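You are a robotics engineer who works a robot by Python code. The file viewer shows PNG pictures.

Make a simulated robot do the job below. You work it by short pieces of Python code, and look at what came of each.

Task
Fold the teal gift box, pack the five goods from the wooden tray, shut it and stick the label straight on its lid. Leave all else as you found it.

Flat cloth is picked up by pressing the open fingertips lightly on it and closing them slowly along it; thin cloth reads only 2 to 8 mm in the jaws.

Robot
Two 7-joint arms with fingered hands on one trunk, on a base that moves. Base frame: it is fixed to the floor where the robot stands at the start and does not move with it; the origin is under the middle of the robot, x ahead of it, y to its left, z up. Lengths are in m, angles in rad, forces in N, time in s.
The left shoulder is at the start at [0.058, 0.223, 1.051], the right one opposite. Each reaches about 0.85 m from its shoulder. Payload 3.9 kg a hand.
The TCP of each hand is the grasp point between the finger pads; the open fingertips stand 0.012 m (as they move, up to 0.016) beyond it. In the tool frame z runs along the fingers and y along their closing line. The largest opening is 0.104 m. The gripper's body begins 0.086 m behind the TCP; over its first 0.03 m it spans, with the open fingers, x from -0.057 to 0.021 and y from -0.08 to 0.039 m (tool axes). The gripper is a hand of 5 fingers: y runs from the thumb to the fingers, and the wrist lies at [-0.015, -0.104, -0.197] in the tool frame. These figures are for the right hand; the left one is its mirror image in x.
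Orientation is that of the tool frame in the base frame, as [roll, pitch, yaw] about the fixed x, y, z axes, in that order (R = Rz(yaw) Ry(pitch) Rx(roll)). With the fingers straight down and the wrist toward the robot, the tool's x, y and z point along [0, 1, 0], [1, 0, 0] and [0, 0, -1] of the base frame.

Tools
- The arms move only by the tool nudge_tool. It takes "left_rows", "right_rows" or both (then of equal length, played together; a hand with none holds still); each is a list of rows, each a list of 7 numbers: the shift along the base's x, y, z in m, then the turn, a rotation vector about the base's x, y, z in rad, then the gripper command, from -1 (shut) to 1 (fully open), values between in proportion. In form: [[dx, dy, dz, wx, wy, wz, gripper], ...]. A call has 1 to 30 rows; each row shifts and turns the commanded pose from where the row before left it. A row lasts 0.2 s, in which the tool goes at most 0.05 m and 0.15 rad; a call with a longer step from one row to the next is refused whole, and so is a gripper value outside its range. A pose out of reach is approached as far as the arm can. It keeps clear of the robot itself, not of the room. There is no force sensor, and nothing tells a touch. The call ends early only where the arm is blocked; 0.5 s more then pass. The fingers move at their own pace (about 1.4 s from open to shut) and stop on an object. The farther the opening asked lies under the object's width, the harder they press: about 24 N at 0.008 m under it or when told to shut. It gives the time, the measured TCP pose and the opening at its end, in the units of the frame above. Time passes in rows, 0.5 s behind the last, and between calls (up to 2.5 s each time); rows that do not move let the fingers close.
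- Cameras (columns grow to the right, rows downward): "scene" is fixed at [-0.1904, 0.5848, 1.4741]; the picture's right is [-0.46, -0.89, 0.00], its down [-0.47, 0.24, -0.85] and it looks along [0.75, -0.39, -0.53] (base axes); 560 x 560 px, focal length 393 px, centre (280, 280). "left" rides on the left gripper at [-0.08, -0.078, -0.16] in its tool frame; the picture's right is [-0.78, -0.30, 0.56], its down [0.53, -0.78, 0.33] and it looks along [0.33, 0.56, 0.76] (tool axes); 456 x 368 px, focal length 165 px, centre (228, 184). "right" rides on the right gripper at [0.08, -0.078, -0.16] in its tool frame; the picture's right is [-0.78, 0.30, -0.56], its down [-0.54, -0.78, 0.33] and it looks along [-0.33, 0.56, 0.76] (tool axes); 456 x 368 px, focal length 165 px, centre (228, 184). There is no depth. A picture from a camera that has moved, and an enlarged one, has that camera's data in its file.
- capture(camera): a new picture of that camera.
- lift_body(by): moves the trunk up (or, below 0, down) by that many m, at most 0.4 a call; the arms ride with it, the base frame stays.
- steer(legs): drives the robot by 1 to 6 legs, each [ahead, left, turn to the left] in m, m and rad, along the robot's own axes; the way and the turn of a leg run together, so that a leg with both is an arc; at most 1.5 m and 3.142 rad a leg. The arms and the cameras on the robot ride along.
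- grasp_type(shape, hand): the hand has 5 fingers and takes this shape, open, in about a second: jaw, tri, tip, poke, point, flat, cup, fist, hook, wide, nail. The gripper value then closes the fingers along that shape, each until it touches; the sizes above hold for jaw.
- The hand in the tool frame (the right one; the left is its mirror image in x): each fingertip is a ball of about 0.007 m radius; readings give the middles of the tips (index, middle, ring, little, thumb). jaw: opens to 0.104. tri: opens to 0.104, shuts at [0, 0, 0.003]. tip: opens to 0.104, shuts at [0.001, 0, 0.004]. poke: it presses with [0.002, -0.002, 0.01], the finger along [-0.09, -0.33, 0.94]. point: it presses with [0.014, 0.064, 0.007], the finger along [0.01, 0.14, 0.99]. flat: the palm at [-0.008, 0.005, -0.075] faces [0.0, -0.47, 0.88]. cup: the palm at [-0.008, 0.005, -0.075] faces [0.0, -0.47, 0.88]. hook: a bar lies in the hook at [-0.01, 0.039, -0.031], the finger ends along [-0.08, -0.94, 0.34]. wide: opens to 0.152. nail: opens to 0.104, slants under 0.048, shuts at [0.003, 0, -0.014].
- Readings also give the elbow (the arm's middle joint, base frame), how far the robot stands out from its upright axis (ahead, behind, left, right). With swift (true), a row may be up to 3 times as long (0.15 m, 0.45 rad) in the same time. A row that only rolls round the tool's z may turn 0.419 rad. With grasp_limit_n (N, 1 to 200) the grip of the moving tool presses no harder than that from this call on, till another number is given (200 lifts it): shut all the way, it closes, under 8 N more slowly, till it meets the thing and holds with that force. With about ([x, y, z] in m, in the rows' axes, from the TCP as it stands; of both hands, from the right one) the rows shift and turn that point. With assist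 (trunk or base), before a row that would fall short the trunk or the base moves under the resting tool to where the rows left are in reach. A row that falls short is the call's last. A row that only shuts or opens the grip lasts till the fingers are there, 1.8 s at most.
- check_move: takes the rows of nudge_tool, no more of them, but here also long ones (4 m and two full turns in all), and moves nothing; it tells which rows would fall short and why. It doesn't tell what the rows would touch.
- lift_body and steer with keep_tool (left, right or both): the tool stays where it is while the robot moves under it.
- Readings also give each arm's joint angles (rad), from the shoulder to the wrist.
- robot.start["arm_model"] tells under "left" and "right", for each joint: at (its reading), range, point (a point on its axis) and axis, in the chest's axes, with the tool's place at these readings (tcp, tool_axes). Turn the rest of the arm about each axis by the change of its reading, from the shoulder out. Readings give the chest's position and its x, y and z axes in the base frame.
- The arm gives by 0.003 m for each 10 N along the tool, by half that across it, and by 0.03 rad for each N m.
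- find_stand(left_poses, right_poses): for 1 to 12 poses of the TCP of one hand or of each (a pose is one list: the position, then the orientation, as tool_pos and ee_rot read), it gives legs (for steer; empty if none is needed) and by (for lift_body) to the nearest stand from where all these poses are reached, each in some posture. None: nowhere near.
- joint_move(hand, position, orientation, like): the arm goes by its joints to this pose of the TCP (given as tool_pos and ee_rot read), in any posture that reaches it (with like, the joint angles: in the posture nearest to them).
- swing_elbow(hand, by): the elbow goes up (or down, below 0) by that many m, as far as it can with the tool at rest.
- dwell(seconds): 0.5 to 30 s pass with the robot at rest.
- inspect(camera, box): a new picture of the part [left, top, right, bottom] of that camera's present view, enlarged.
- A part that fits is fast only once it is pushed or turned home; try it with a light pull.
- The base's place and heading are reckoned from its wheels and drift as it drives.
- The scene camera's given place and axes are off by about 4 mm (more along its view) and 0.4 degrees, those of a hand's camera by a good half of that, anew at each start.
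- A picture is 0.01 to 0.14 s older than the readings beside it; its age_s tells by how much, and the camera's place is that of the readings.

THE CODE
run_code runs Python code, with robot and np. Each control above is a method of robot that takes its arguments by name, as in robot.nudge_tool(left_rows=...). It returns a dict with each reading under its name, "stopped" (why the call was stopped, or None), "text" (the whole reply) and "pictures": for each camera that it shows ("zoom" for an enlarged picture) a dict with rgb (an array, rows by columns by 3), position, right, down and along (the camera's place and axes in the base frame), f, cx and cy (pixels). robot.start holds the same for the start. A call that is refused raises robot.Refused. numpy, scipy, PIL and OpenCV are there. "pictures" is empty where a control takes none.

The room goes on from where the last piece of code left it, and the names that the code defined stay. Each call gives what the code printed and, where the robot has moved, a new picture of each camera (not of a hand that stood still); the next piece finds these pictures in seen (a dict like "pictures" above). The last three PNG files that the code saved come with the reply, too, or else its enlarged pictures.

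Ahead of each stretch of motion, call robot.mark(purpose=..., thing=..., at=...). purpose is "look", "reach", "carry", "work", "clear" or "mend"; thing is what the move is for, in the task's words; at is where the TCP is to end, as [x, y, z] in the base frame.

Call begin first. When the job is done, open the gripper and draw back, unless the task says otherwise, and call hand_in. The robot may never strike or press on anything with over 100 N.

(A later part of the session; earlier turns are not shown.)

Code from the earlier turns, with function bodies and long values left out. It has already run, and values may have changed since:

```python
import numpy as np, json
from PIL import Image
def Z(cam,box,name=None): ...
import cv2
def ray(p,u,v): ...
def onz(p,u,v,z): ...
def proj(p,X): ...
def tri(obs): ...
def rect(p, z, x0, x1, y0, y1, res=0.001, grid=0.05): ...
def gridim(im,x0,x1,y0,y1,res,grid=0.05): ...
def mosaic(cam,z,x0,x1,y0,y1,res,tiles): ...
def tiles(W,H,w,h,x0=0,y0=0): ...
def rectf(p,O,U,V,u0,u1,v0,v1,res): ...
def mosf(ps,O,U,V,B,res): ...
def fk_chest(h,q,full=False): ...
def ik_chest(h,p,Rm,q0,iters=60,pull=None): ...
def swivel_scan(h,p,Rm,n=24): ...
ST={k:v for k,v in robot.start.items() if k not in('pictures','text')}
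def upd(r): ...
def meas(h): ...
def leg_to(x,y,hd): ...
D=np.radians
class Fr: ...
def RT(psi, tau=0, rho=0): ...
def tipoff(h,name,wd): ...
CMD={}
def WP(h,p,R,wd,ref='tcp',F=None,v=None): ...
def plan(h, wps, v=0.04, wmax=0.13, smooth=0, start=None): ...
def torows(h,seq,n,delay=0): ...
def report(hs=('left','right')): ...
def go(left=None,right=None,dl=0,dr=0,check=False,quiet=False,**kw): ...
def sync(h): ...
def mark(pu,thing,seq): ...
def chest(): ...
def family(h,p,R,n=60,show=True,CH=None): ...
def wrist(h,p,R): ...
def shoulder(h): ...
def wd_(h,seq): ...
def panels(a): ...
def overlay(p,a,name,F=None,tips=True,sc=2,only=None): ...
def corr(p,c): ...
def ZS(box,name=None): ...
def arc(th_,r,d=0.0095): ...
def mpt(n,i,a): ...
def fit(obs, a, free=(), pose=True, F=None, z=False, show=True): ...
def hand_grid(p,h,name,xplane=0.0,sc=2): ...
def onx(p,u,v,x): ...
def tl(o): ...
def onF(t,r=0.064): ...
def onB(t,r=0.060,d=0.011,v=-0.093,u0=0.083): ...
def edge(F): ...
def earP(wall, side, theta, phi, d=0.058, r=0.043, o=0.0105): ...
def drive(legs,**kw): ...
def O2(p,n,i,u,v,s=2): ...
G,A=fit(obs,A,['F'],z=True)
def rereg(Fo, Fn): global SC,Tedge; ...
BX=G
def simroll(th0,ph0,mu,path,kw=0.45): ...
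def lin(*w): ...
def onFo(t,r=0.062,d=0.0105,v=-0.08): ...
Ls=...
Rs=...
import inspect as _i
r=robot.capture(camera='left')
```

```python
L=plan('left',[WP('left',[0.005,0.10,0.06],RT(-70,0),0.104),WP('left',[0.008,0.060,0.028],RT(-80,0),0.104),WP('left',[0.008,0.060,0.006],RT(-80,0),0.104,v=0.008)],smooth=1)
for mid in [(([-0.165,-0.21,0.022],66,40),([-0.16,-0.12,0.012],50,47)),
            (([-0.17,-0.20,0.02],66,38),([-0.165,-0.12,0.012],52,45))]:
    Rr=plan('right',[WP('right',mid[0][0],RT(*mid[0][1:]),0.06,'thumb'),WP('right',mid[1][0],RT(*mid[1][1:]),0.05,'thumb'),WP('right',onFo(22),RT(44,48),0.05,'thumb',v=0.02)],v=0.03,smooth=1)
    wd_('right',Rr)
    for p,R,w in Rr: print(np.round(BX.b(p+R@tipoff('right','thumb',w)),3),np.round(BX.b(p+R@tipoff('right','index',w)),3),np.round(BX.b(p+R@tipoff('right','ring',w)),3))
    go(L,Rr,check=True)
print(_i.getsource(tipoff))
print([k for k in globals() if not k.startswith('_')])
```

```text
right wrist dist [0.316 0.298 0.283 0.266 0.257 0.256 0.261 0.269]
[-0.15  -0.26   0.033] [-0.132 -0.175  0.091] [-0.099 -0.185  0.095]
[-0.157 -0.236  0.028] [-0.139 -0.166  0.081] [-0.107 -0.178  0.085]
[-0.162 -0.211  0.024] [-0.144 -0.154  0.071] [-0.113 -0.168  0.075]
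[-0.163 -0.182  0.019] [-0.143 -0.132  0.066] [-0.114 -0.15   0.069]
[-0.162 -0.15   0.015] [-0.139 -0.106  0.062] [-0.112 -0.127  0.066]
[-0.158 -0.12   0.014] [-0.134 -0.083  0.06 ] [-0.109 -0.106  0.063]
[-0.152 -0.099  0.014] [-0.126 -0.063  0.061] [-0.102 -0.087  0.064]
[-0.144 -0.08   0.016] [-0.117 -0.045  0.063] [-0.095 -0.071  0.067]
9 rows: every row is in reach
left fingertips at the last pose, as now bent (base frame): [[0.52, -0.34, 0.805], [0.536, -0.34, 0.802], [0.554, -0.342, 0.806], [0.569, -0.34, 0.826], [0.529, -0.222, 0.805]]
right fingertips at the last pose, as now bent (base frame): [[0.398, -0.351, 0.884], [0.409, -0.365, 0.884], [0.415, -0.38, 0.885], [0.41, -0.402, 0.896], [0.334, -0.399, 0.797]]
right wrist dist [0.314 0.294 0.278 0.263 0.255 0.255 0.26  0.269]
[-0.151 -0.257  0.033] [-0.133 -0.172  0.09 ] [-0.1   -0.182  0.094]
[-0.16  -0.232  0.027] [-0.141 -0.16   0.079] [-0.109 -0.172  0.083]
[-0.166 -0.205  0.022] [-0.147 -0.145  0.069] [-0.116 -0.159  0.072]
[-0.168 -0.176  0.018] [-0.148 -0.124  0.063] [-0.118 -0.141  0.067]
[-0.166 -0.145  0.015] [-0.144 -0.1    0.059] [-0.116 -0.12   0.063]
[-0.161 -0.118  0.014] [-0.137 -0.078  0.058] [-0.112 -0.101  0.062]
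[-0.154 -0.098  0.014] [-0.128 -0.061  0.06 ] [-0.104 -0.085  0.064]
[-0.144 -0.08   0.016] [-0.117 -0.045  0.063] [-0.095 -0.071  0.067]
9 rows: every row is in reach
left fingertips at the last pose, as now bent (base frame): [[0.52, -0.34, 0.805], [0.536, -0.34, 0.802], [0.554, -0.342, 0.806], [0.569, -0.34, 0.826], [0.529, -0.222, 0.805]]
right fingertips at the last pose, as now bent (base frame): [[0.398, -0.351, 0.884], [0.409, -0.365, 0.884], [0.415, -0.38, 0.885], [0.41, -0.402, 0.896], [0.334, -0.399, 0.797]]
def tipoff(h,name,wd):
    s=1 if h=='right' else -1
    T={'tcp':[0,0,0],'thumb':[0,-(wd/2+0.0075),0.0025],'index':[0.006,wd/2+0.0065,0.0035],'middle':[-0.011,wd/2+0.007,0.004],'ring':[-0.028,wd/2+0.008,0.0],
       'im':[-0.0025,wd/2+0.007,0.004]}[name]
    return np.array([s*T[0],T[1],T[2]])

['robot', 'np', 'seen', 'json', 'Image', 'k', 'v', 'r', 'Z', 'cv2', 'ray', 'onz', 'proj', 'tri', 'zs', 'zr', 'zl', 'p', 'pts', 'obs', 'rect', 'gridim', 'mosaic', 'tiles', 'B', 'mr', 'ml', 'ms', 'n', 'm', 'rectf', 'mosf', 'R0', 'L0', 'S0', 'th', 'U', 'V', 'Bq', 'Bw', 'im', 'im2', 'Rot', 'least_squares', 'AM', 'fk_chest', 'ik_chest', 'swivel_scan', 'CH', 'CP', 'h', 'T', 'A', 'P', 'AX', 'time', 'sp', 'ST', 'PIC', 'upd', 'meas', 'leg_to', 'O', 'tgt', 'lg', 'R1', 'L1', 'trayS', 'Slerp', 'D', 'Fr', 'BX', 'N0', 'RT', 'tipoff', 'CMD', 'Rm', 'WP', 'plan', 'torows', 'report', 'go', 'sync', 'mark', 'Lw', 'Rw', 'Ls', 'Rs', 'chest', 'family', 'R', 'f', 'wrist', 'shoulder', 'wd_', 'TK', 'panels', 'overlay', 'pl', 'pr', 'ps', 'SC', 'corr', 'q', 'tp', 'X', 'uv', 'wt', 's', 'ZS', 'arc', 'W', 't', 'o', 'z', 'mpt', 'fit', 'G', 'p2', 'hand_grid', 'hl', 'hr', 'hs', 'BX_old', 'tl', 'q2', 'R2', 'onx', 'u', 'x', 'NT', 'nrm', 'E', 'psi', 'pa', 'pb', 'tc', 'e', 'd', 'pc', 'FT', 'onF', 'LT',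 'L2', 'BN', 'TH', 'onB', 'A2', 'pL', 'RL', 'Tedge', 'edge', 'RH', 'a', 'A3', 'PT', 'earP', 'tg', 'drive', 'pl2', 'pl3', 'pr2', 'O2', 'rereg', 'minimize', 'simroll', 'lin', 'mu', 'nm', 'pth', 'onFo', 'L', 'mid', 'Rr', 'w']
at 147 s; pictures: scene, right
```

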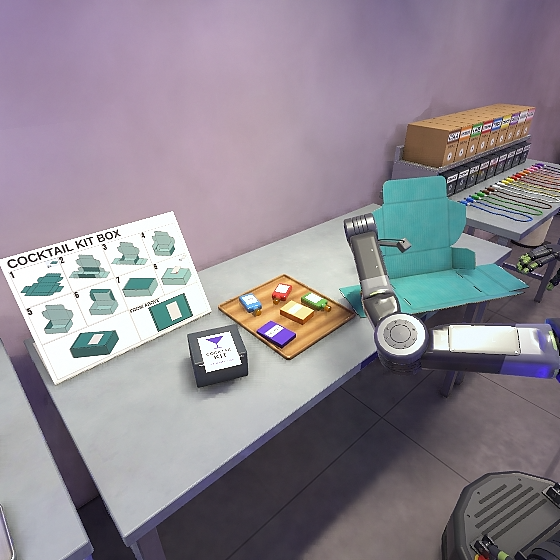

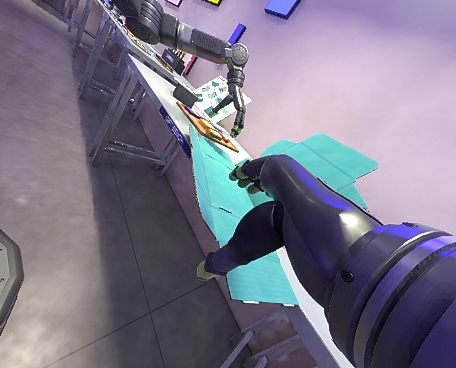

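```python
mark('reach','front wall of the teal gift box',Rr)
r=go(L,Rr,dr=1)
```

```text
left tcp [0.008  0.059  0.0131] err mm [ 0.  -1.   7.1] rot deg [-1.  -0.4 -0.2] w 0.095 elbow [-0.283  0.254  0.156] q [1.389, 0.325, -0.979, 1.04, 1.602, -1.428, -1.023]
    idx [0.0125 0.0017 0.0124] mid [0.0294 0.0025 0.0097] thumb [-0.002   0.1168  0.0105]
right tcp [-0.1303 -0.0666  0.0426] err mm [-0.2 -0.4  0.3] rot deg [-0.1 -0.1  0. ] w 0.05 elbow [-0.45  -0.421 -0.063] q [0.117, 0.311, -0.433, 2.4, 0.188, -0.717, 0.106]
    idx [-0.1169 -0.0451  0.0637] mid [-0.1049 -0.0568  0.0644] thumb [-0.1437 -0.0791  0.0168]
t 150.0 chest [-0.0582, -0.3424, 1.0581]
at 150 s; pictures: scene, right, left
```

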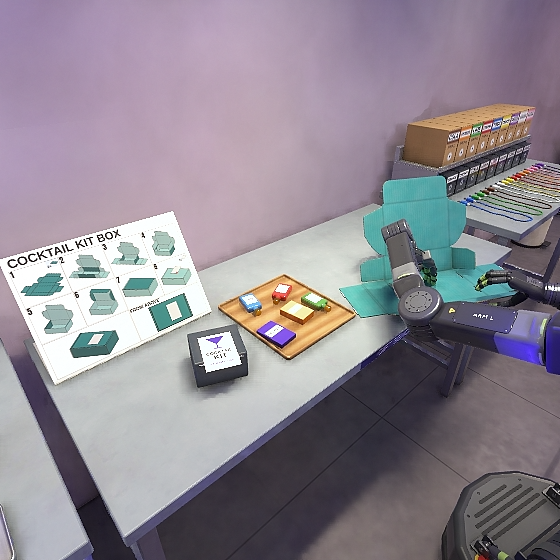

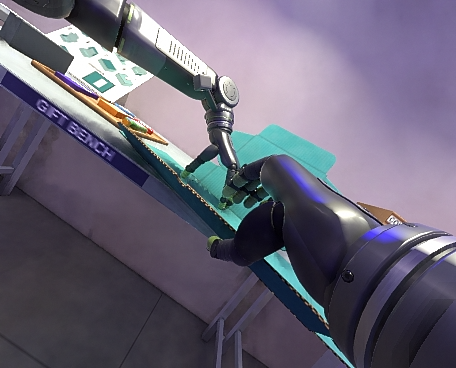

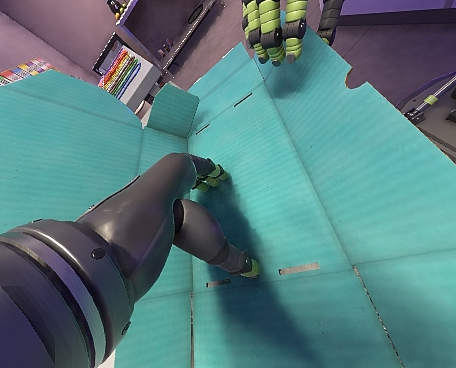

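```python
overlay(seen['left'],A,'ll.png');overlay(seen['right'],A,'rr.png')
wps=[WP('right',onFo(t),RT(*o),0.05,'thumb') for t,o in [(35,(43,49)),(50,(42,50)),(65,(41,50)),(80,(40,49)),(95,(40,47)),(110,(40,45)),(120,(40,43))]]
Rr=plan('right',wps,v=0.015)
wd_('right',Rr);go(None,Rr,check=True)
```

```text
right wrist dist [0.266 0.265 0.267 0.271 0.278 0.289 0.3   0.313]
8 rows: every row is in reach
right fingertips at the last pose, as now bent (base frame): [[0.471, -0.377, 0.905], [0.48, -0.392, 0.905], [0.485, -0.407, 0.909], [0.487, -0.425, 0.919], [0.432, -0.406, 0.862]]
at 152 s; pictures: scene, left, ll.png, rr.png
```

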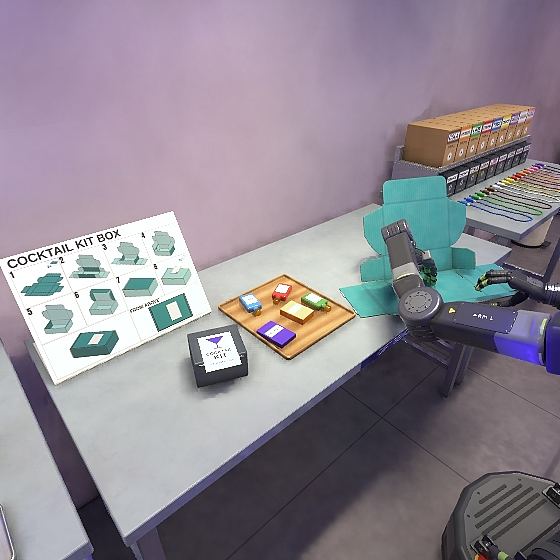

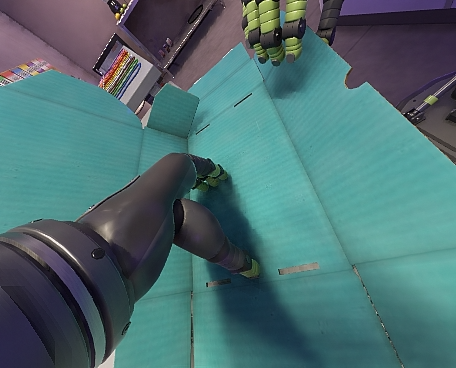

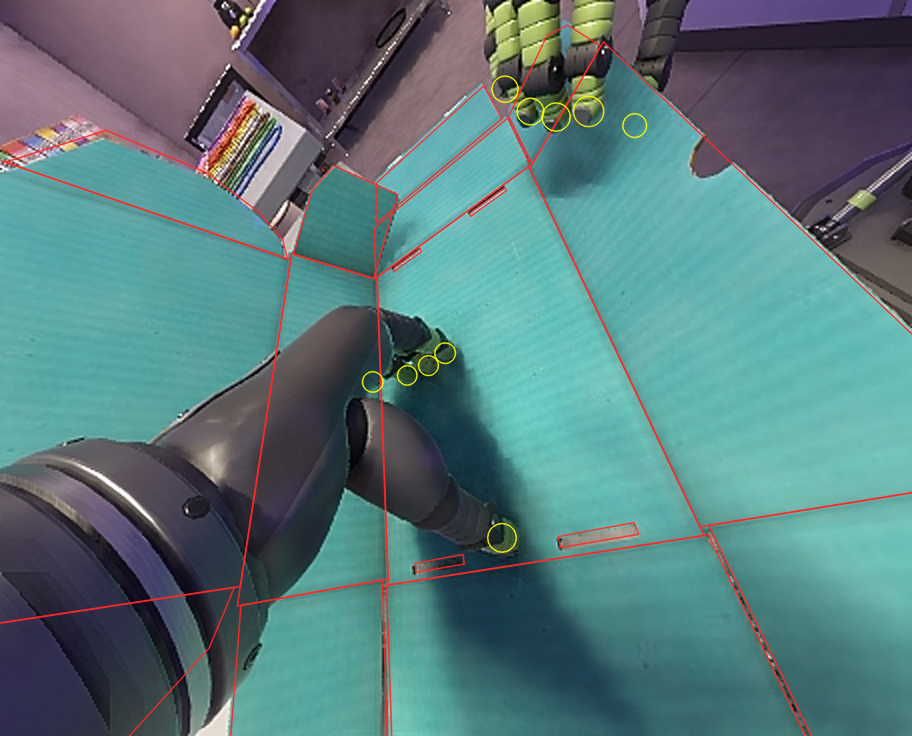

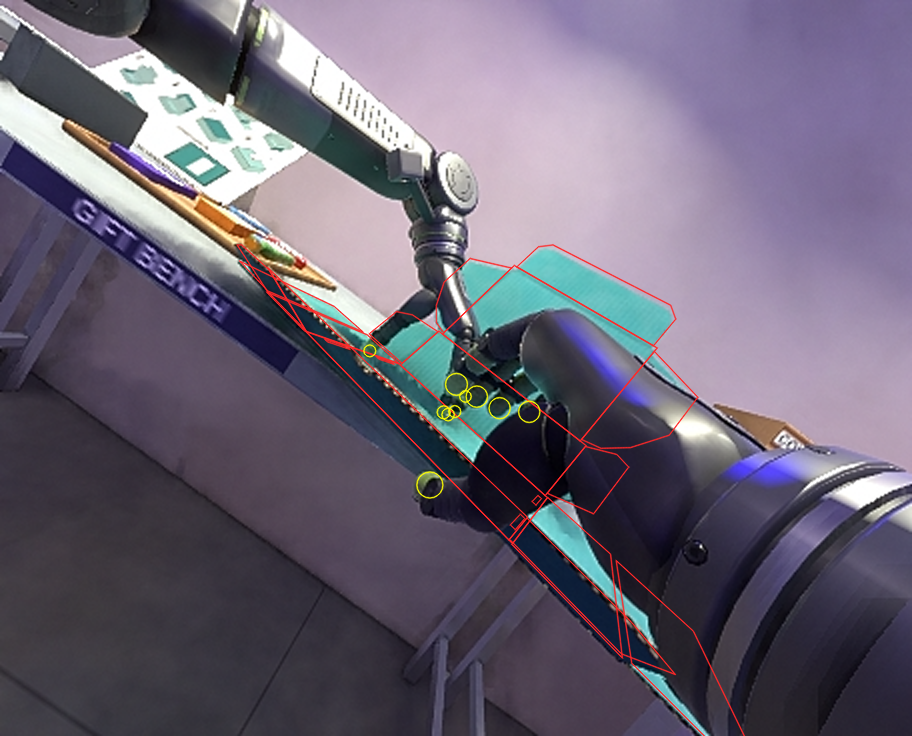

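```python
mark('work','front wall of the teal gift box',Rr)
r=go(None,Rr)
pl=robot.capture(camera='left')['pictures']['left']
overlay(pl,dict(A,F=120),'ll.png')
```

```text
left tcp [0.0095 0.0568 0.0118] err mm [ 1.5 -3.2  5.8] rot deg [-1.  -0.7  0.2] w 0.0941 elbow [-0.283  0.254  0.156] q [1.389, 0.325, -0.981, 1.044, 1.597, -1.421, -1.014]
    idx [ 0.0144 -0.0004  0.0111] mid [ 0.0324 -0.0023  0.0101] thumb [-0.0009  0.1146  0.0092]
right tcp [-0.0426 -0.0667  0.0874] err mm [ 1.5 -0.9  1.5] rot deg [-0.2  0.1 -0. ] w 0.0495 elbow [-0.344 -0.377 -0.048] q [0.475, 0.244, -0.375, 2.239, 0.284, -1.009, 0.145]
    idx [-0.0263 -0.045   0.1062] mid [-0.0151 -0.0575  0.1068] thumb [-0.0599 -0.0802  0.0625]
t 154.1 chest [-0.057, -0.3435, 1.0574]
at 154 s; pictures: scene, right, left, ll.png
```

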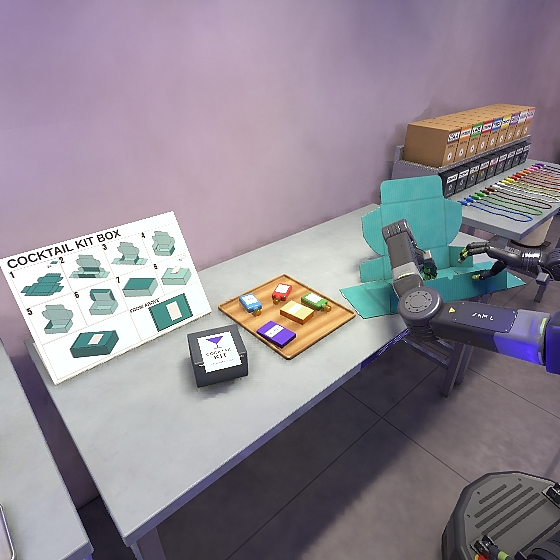

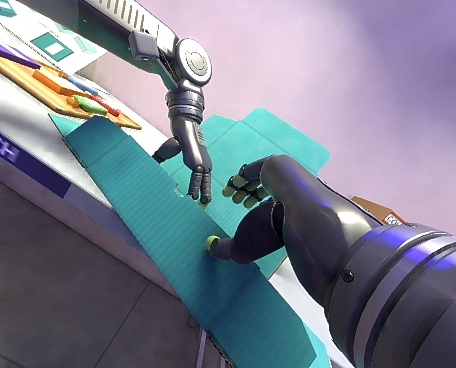

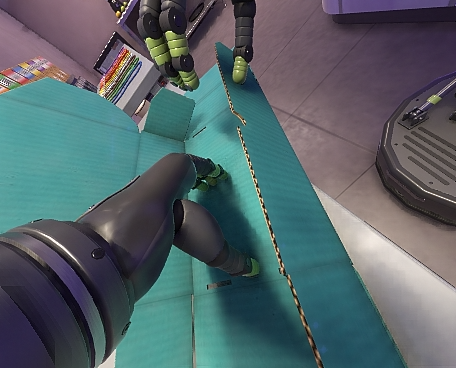

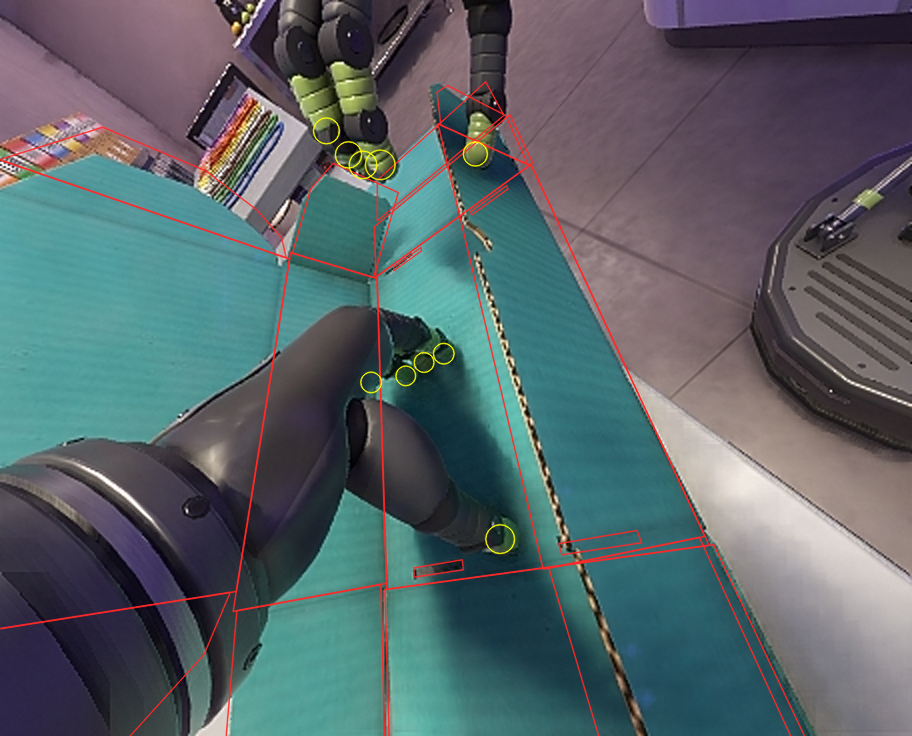

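```python
z1=Z('left',[120,20,280,180],'z1.png');z2=Z('left',[170,200,400,368],'z2.png');ps=ZS([320,165,520,345],'z3.png')
overlay(ps,dict(A,F=116),'z3.png',sc=2)
print(z1['rgb'].shape,z2['rgb'].shape)
```

```text
(368, 456, 3) (368, 456, 3)
at 157 s; pictures: z1.png, z2.png, z3.png
```

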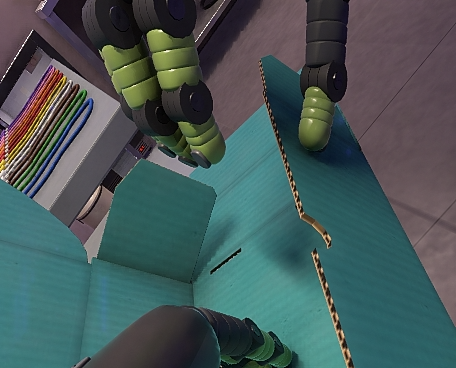

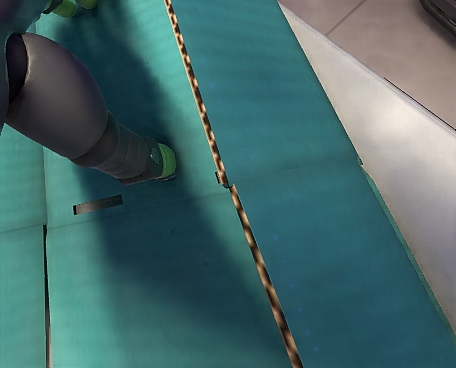

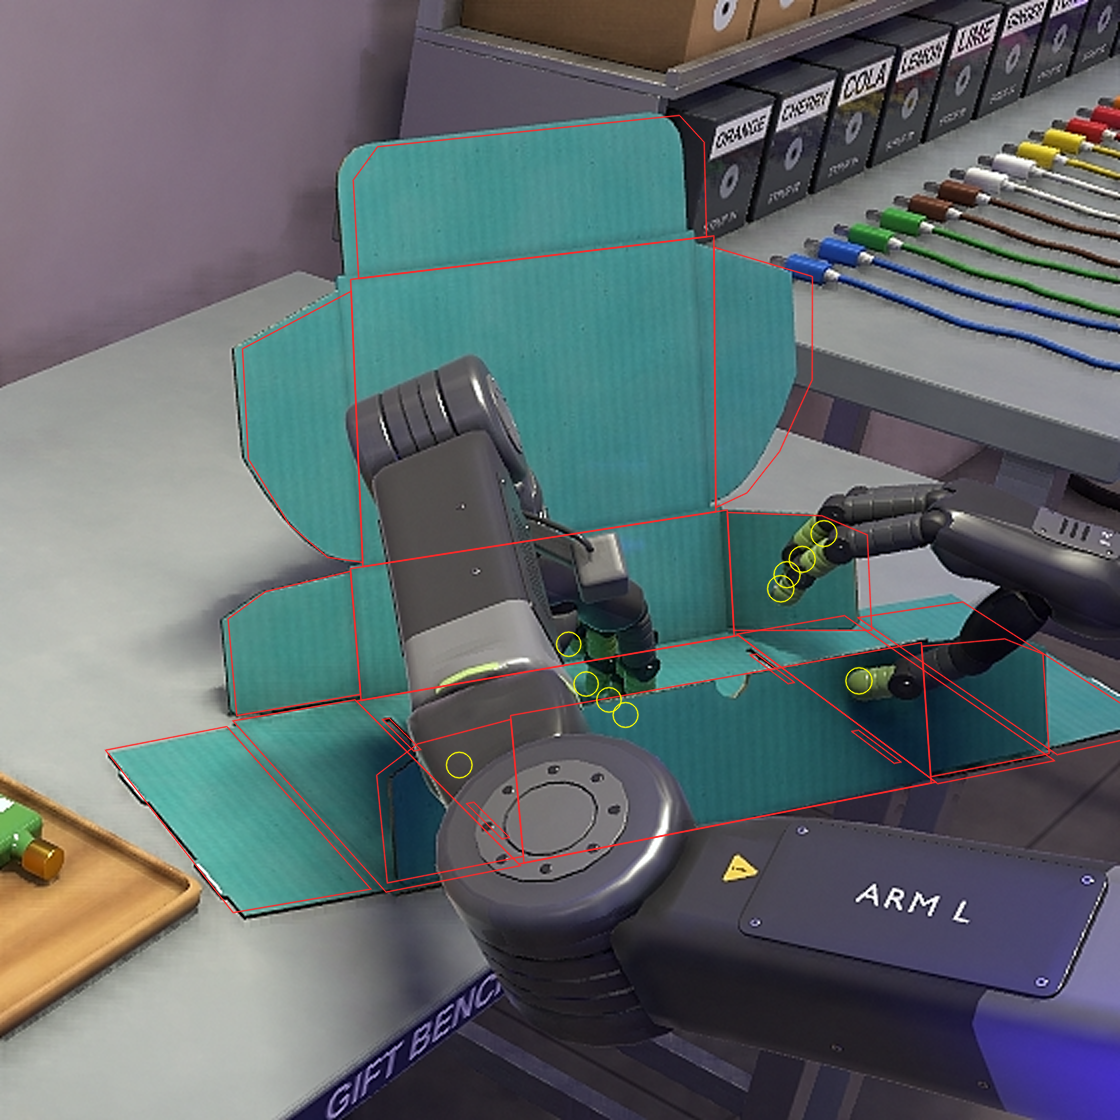

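```python
obs=[O2(ps,'IL',1,245,916),O2(ps,'IL',2,106,750),O2(ps,'B',0,733,632),O2(ps,'B',3,722,511),O2(ps,'F',0,932,778),O2(ps,'F',3,924,641),O2(ps,'lid',2,340,277),O2(ps,'lid',3,695,238),O2(ps,'B',1,358,700),
 (z1,'B',0,193,281),(z1,'B',3,95,259),(z1,'slotR1','c',226,261),(z2,'slotL1','c',98,205),(z2,'F',2,226,186),(z1,'F',(2,3,0.5),311,235)]
G,b=fit(obs,dict(A,F=116),free=['F','B','lid'])
G2,b2=fit(obs[9:],dict(A,F=116),free=['F','B'])
```

```text
shift [ 0.0029 -0.0011 -0.    ] turn 1.24 heading -10.3 {'F': np.float64(113.1), 'B': np.float64(64.0), 'lid': np.float64(4.6)} res mm [-2.  -0.5  0.4  1.7 -3.7 -0.4 -3.7 -3.2 -2.3 -1.  -0.9 -2.1 -0.5  1.5
  0.3 -2.6  0.9 -0.1  3.4 -0.7  2.1 -3.   3.7 -2.5 -0.1 -2.5 -0.7 -0.6
  0.3 -1.5]
shift [ 0.0048 -0.0001  0.    ] turn 1.81 heading -9.73 {'F': np.float64(112.4), 'B': np.float64(64.2)} res mm [ 1.2  2.3  0.1  0.   1.5  0.2 -0.4 -0.7 -0.5 -0.1 -0.7 -0.9]
at 157 s; pictures: none, as the robot has not moved
```

```python
BX=Fr(BX.O+BX.R@np.array([0.004,-0.0005,0]),BX.th+D(1.5));A.update(F=113,B=65)
print(BX.b(meas('right')[0]+meas('right')[1]@np.array(ST['right_fingertips'][4])))
wps=[WP('right',onFo(t,d=0.012),RT(*o),0.05,'thumb') for t,o in [(123,(39,42)),(133,(39,41))]]
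Rr=plan('right',wps,v=0.008)
pL=BX.b(CMD['left'][0]);print(pL)
L=plan('left',[(CMD['left'][0]+[0,0,-0.002],CMD['left'][1],0.104,None)])
mark('work','front wall of the teal gift box',Rr)
r=go(L,Rr)
overlay(seen['left'] if False else r['pictures'].get('left',robot.capture(camera='left')['pictures']['left']),dict(A,F=132),'ll.png')
```

```text
[-0.06597873 -0.07796251  0.06246999]
[0.00558233 0.06037456 0.006     ]
left tcp [0.0063 0.0569 0.0137] err mm [ 0.8 -3.4  9.7] rot deg [-1.1 -0.7 -0.1] w 0.0912 elbow [-0.275  0.263  0.154] q [1.388, 0.323, -0.981, 1.044, 1.599, -1.422, -1.019]
    idx [ 0.0095 -0.0004  0.0132] mid [0.026  0.0003 0.011 ] thumb [-0.0027  0.1119  0.0107]
right tcp [-0.0322 -0.0663  0.0817] err mm [-0.5 -0.7  2. ] rot deg [ 0.4  0.2 -0.2] w 0.0495 elbow [-0.344 -0.37  -0.038] q [0.518, 0.262, -0.368, 2.175, 0.342, -1.005, 0.134]
    idx [-0.0149 -0.0447  0.0998] mid [-0.0039 -0.0574  0.1002] thumb [-0.0511 -0.0801  0.0588]
t 157.8 chest [-0.0576, -0.3428, 1.0589]
at 158 s; pictures: scene, right, ll.png
```

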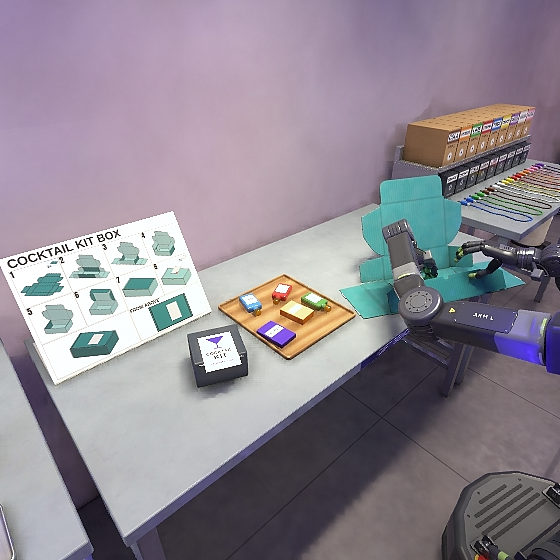

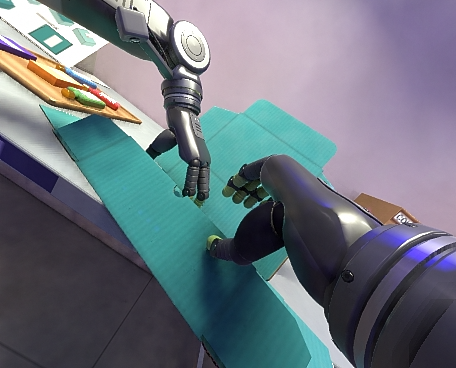

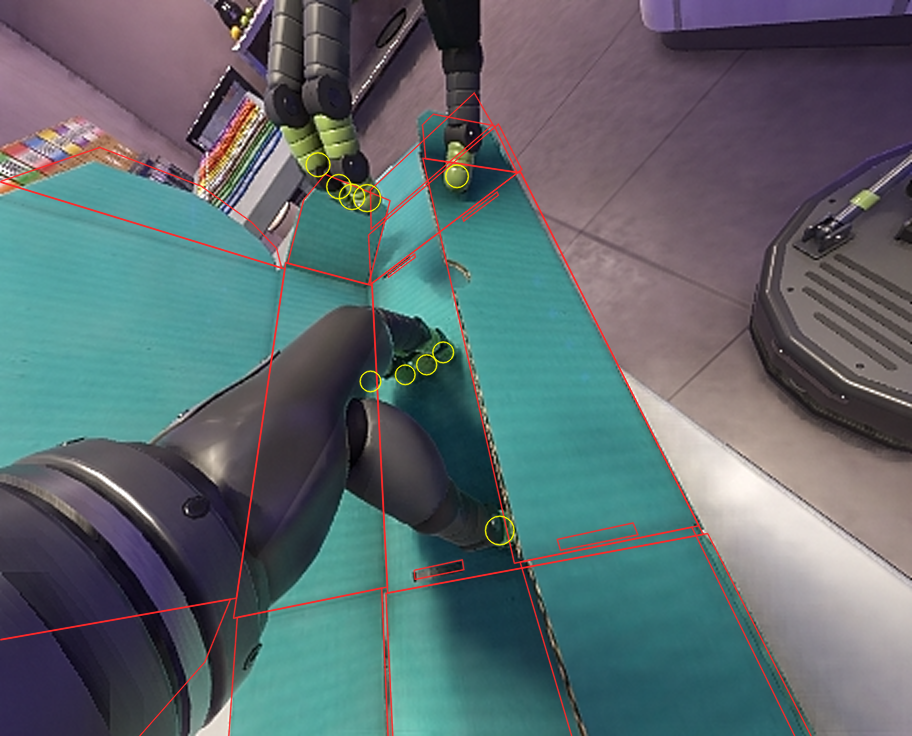

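```python
th=70
wps=[WP('right',onFo(110,r=0.06,d=0.012,v=-0.095),RT(40,44),0.055,'thumb'),
     WP('right',onFo(85,r=0.055,d=0.012,v=-0.115),RT(42,48),0.065,'thumb'),
     WP('right',onFo(62,r=0.047,d=0.013,v=-0.14),RT(44,50),0.075,'thumb'),
     WP('right',earP(-1,-1,62,-4),RT(46,50),0.075,'thumb')]
n1=len(plan('right',wps,v=0.02))
for f,t,ps_ in [(20,70,48),(40,72,52),(60,72,58),(80,68,64),(100,64,70),(112,62,72),(124,60,74)]:
    wps.append(WP('right',earP(-1,-1,t,f),RT(ps_,50),0.075,'thumb'))
Rr=plan('right',wps,v=0.018)
wd_('right',Rr);go(None,Rr,check=True)
for p,R,w in Rr: print(np.round(BX.b(p+R@tipoff('right','thumb',w)),3),np.round(BX.b(p+R@tipoff('right','index',w)),3),np.round(BX.b(p+R@tipoff('right','ring',w)),3))
```

```text
right wrist dist [0.315 0.3   0.288 0.28  0.277 0.277 0.279 0.284 0.298 0.315 0.337 0.361
 0.379 0.392 0.4   0.402]
16 rows: every row is in reach
right fingertips at the last pose, as now bent (base frame): [[0.454, -0.383, 0.925], [0.469, -0.391, 0.925], [0.483, -0.4, 0.929], [0.493, -0.414, 0.938], [0.44, -0.425, 0.877]]
[-0.064 -0.089  0.061] [-0.029 -0.052  0.105] [-0.008 -0.079  0.109]
[-0.078 -0.098  0.063] [-0.043 -0.06   0.111] [-0.022 -0.087  0.115]
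[-0.092 -0.109  0.059] [-0.056 -0.07   0.113] [-0.035 -0.096  0.117]
[-0.104 -0.121  0.052] [-0.068 -0.08   0.113] [-0.046 -0.106  0.116]
[-0.113 -0.135  0.042] [-0.076 -0.091  0.108] [-0.054 -0.117  0.111]
[-0.116 -0.151  0.037] [-0.079 -0.106  0.105] [-0.057 -0.131  0.108]
[-0.116 -0.168  0.036] [-0.08  -0.123  0.103] [-0.057 -0.148  0.107]
[-0.114 -0.183  0.035] [-0.078 -0.137  0.103] [-0.055 -0.162  0.106]
[-0.098 -0.184  0.043] [-0.063 -0.137  0.11 ] [-0.039 -0.161  0.113]
[-0.082 -0.182  0.049] [-0.048 -0.134  0.116] [-0.024 -0.157  0.12 ]
[-0.066 -0.175  0.054] [-0.036 -0.125  0.121] [-0.01  -0.147  0.125]
[-0.053 -0.164  0.058] [-0.028 -0.111  0.125] [ 0.    -0.131  0.129]
[-0.049 -0.149  0.063] [-0.028 -0.094  0.13 ] [ 0.002 -0.111  0.134]
[-0.049 -0.133  0.066] [-0.032 -0.077  0.134] [-0.001 -0.091  0.137]
[-0.051 -0.117  0.068] [-0.039 -0.06   0.135] [-0.007 -0.073  0.139]
[-0.058 -0.102  0.067] [-0.048 -0.045  0.135] [-0.015 -0.056  0.138]
at 160 s; pictures: scene
```

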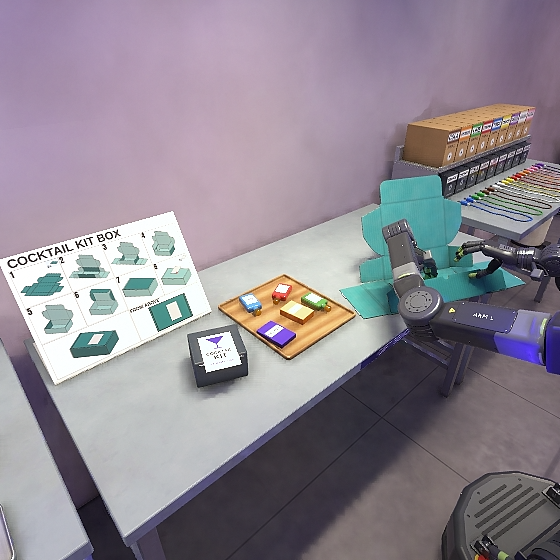

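```python
mark('work','front right ear of the teal gift box',Rr)
r=go(None,Rr)
A.update(F=61,eFR=122)
pl=robot.capture(camera='left')['pictures']['left']
overlay(pl,A,'ll.png');ps=ZS([320,165,520,345]);overlay(ps,A,'ss.png')
```

```text
left tcp [0.006  0.0569 0.0138] err mm [ 0.5 -3.5  9.8] rot deg [-1.2 -0.6 -0.1] w 0.091 elbow [-0.28   0.265  0.155] q [1.386, 0.325, -0.979, 1.044, 1.6, -1.422, -1.021]
    idx [ 0.0092 -0.0005  0.0134] mid [ 0.0263 -0.0003  0.0118] thumb [-0.0027  0.1121  0.0117]
right tcp [-0.05   -0.0774  0.1045] err mm [ 0.3 -1.1  1.2] rot deg [-0.  -0.1 -0.1] w 0.0753 elbow [-0.298 -0.496  0.053] q [0.754, 0.733, -0.567, 1.894, 1.81, -0.597, -0.775]
    idx [-0.0473 -0.0459  0.1355] mid [-0.0301 -0.0498  0.1362] thumb [-0.0572 -0.103   0.0685]
t 164.5 chest [-0.0575, -0.3443, 1.0584]
at 165 s; pictures: scene, right, ll.png, ss.png
```

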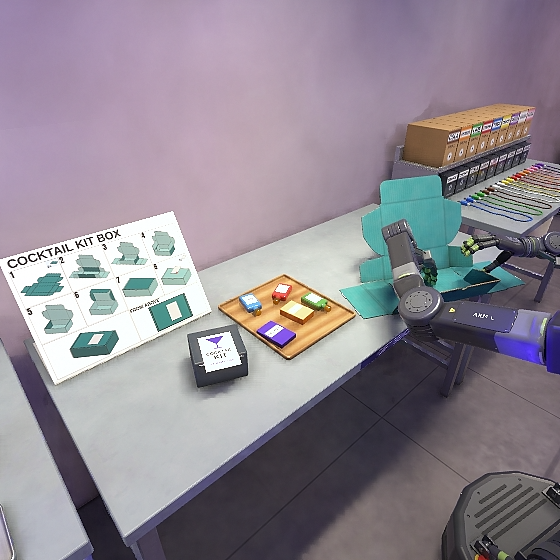

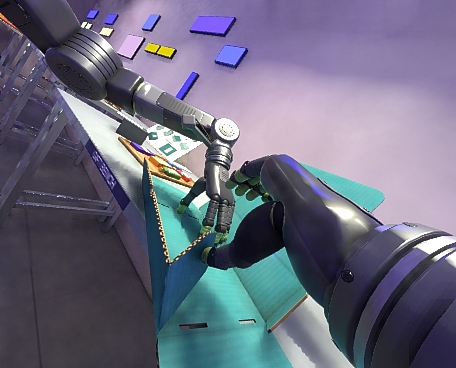

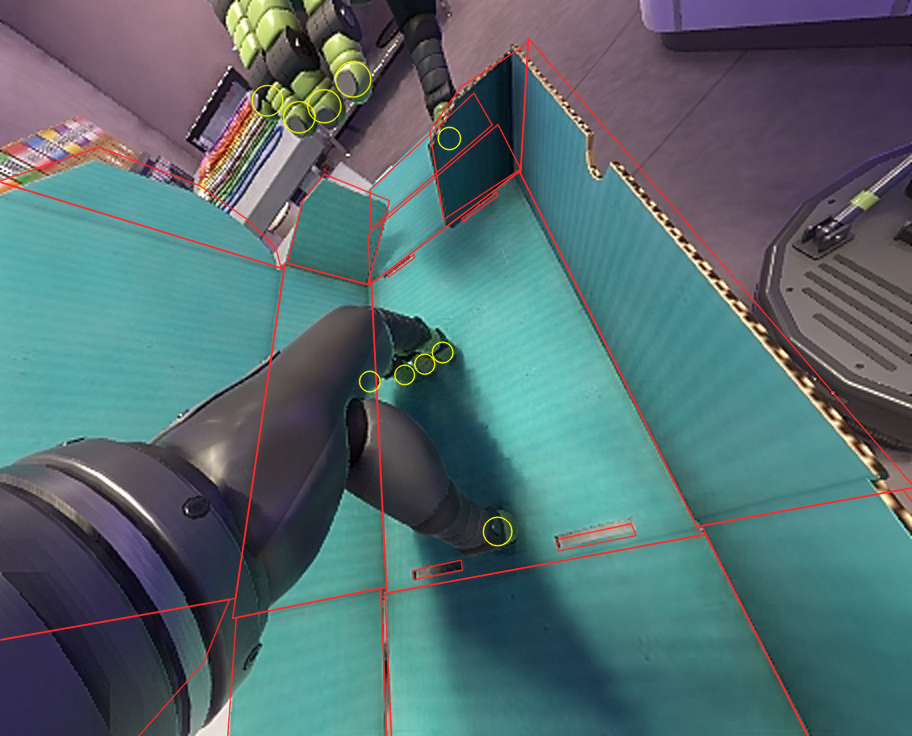

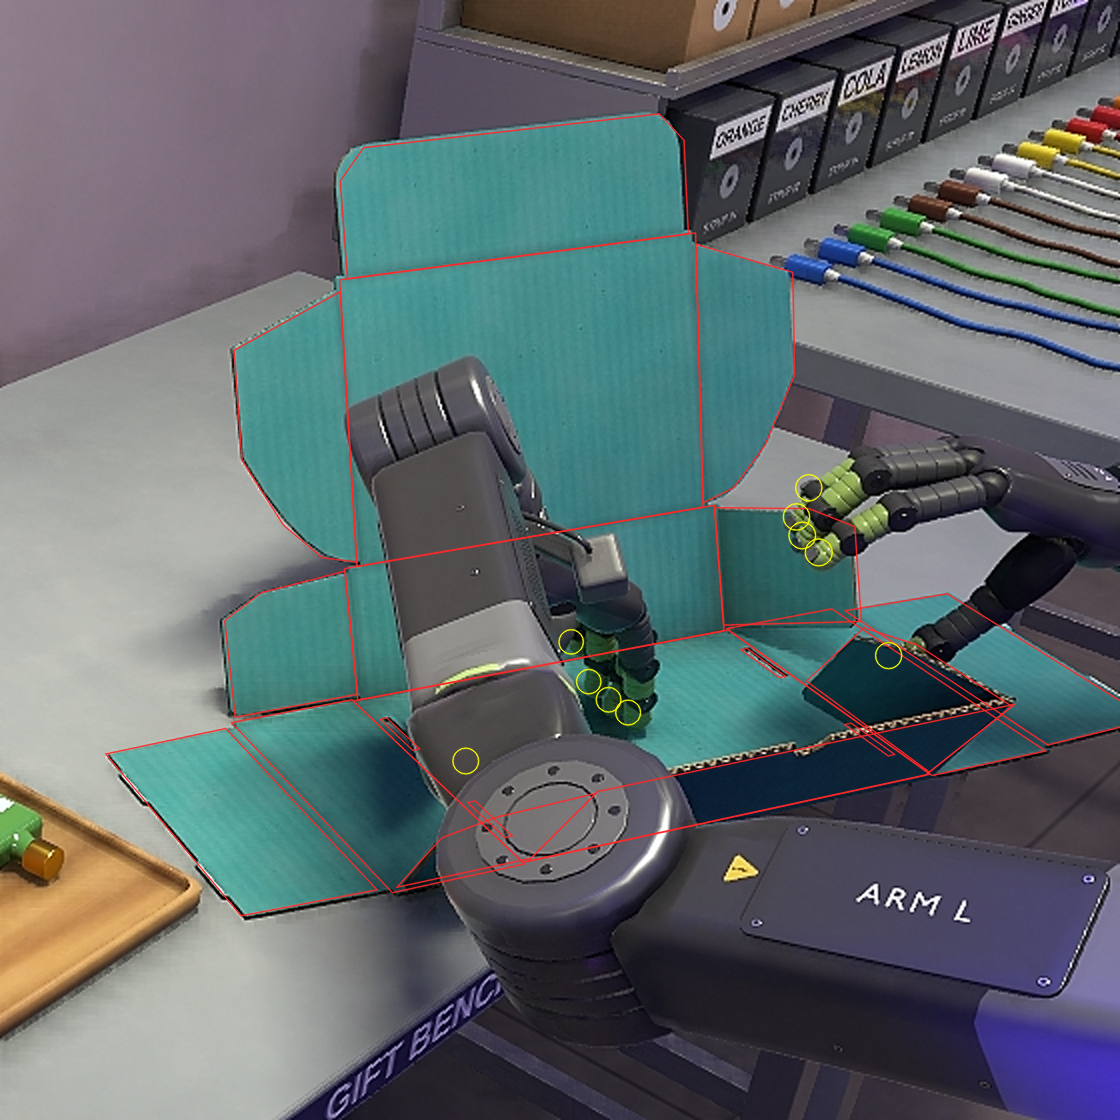

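```python
paths={'a':lin((30,20),(90,70),(90,176)),'b':lin((30,20),(102,70),(102,120),(90,176)),'c':lin((30,20),(82,70),(82,130),(90,176)),'d':lin((30,20),(112,80),(108,125),(90,176))}
for mu in (0.3,0.4):
  for nm,pth in paths.items():
    o=simroll(64,60,mu,pth)
    print(mu,nm,'maxN',o[:,4].max().round(1),'minF',o[:,2].min().round(1))
    print(np.round(o[20::7],0).astype(int).tolist(),np.round(o[-1]))
```

```text
0.3 a maxN 14.3 minF 60.7
[[70, 53, 61, 78, 1], [84, 65, 66, 90, 3], [90, 78, 69, 105, 10], [90, 92, 75, 109, 14], [90, 106, 77, 94, 10], [90, 120, 78, 94, 12], [90, 134, 79, 94, 12], [90, 148, 80, 94, 10], [90, 162, 81, 95, 8], [90, 176, 82, 94, 6]] [ 90. 176.  82.  94.   6.]
0.3 b maxN 23.6 minF 60.7
[[70, 48, 61, 78, 1], [84, 58, 65, 88, 1], [98, 67, 69, 114, 8], [102, 80, 75, 126, 19], [102, 94, 82, 120, 10], [102, 108, 80, 112, 12], [102, 122, 81, 111, 11], [99, 136, 81, 106, 7], [96, 150, 81, 102, 8], [93, 164, 82, 97, 7]] [ 90. 176.  82.  93.   6.]
0.3 c maxN 46.6 minF 60.7
[[70, 58, 61, 78, 1], [82, 72, 66, 90, 5], [82, 86, 70, 95, 10], [82, 100, 77, 95, 7], [82, 114, 79, 87, 19], [82, 128, 81, 87, 42], [84, 142, 82, 88, 7], [87, 156, 80, 89, 8], [89, 170, 81, 93, 7]] [ 90. 176.  82.  94.   5.]
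0.3 d maxN 45.4 minF 60.7
[[70, 49, 61, 78, 1], [84, 60, 65, 89, 2], [98, 70, 70, 115, 9], [112, 80, 85, 146, 36], [111, 94, 85, 126, 6], [109, 109, 85, 123, 10], [108, 123, 86, 118, 7], [104, 137, 84, 111, 8], [99, 152, 83, 104, 7], [94, 166, 82, 96, 7]] [ 90. 176.  82.  91.   6.]
0.4 a maxN 188.7 minF 60.1
[[70, 53, 60, 78, 1], [84, 65, 64, 91, 4], [90, 78, 68, 106, 18], [90, 92, 69, 109, 107], [90, 106, 76, 110, 153], [90, 120, 78, 94, 6], [90, 134, 78, 94, 24], [90, 148, 79, 94, 35], [90, 162, 80, 95, 36], [90, 176, 82, 94, 17]] [ 90. 176.  82.  94.  17.]
0.4 b maxN 209.9 minF 60.1
[[70, 48, 60, 78, 1], [84, 58, 64, 89, 1], [98, 67, 68, 115, 11], [102, 80, 73, 127, 44], [102, 94, 75, 129, 195], [102, 108, 87, 126, 56], [102, 122, 82, 109, 8], [99, 136, 81, 105, 10], [96, 150, 81, 101, 11], [93, 164, 81, 97, 12]] [ 90. 176.  82.  94.  12.]
0.4 c maxN 178.9 minF 60.1
[[70, 58, 60, 78, 1], [82, 72, 65, 91, 6], [82, 86, 68, 97, 30], [82, 100, 70, 99, 168], [82, 114, 81, 94, 50], [82, 128, 81, 87, 27], [84, 142, 82, 88, 4], [87, 156, 80, 89, 11], [89, 170, 81, 93, 17]] [ 90. 176.  82.  94.  12.]
0.4 d maxN 273.7 minF 60.1
[[70, 49, 60, 78, 1], [84, 60, 64, 89, 2], [98, 70, 68, 116, 13], [112, 80, 82, 147, 67], [111, 94, 84, 147, 260], [109, 109, 93, 134, 8], [108, 123, 86, 118, 10], [104, 137, 84, 111, 9], [99, 152, 82, 104, 11], [94, 166, 82, 97, 11]] [ 90. 176.  82.  91.  11.]
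at 165 s; pictures: none, as the robot has not moved
```

```python
pz=ZS([450,225,550,310],'pz.png')
q,R=meas('right')
def toolpt(p,u,v,x=0.0,h='right'):
    q,R=meas(h);d=ray(p,u,v);o=R.T@(np.array(p['position'])-q);d=R.T@d;t=(x-o[0])/d[0];return o+t*d
im=cv2.resize(pz['rgb'],None,fx=2,fy=2,interpolation=cv2.INTER_CUBIC)
for y in np.arange(-0.1,0.081,0.02):
    uv=proj(pz,np.array([q+R@[0.004,y,z] for z in(-0.16,0.02)]))*2;cv2.line(im,tuple(uv[0].astype(int)),tuple(uv[1].astype(int)),(255,60,60) if abs(y)>1e-6 else (255,255,0),1,cv2.LINE_AA)
for z in np.arange(-0.16,0.021,0.02):
    uv=proj(pz,np.array([q+R@[0.004,y,z] for y in(-0.1,0.08)]))*2;cv2.line(im,tuple(uv[0].astype(int)),tuple(uv[1].astype(int)),(255,60,60) if abs(z)>1e-6 else (255,255,0),1,cv2.LINE_AA)
Image.fromarray(im).save('pz.png')
print(ST['right_fingertips'],ST['left_fingertips'])
```

```text
[[0.0061, 0.0437, 0.0038], [-0.0115, 0.0449, 0.0042], [-0.0272, 0.045, 0.0], [-0.0411, 0.0461, -0.0143], [-0.0001, -0.0447, 0.0028]] [[-0.0053, 0.0572, 0.0017], [0.0116, 0.0595, 0.0034], [0.0283, 0.0601, 0.0007], [0.0436, 0.0569, -0.0187], [-0.0006, -0.0559, 0.0008]]
at 167 s; pictures: pz.png
```

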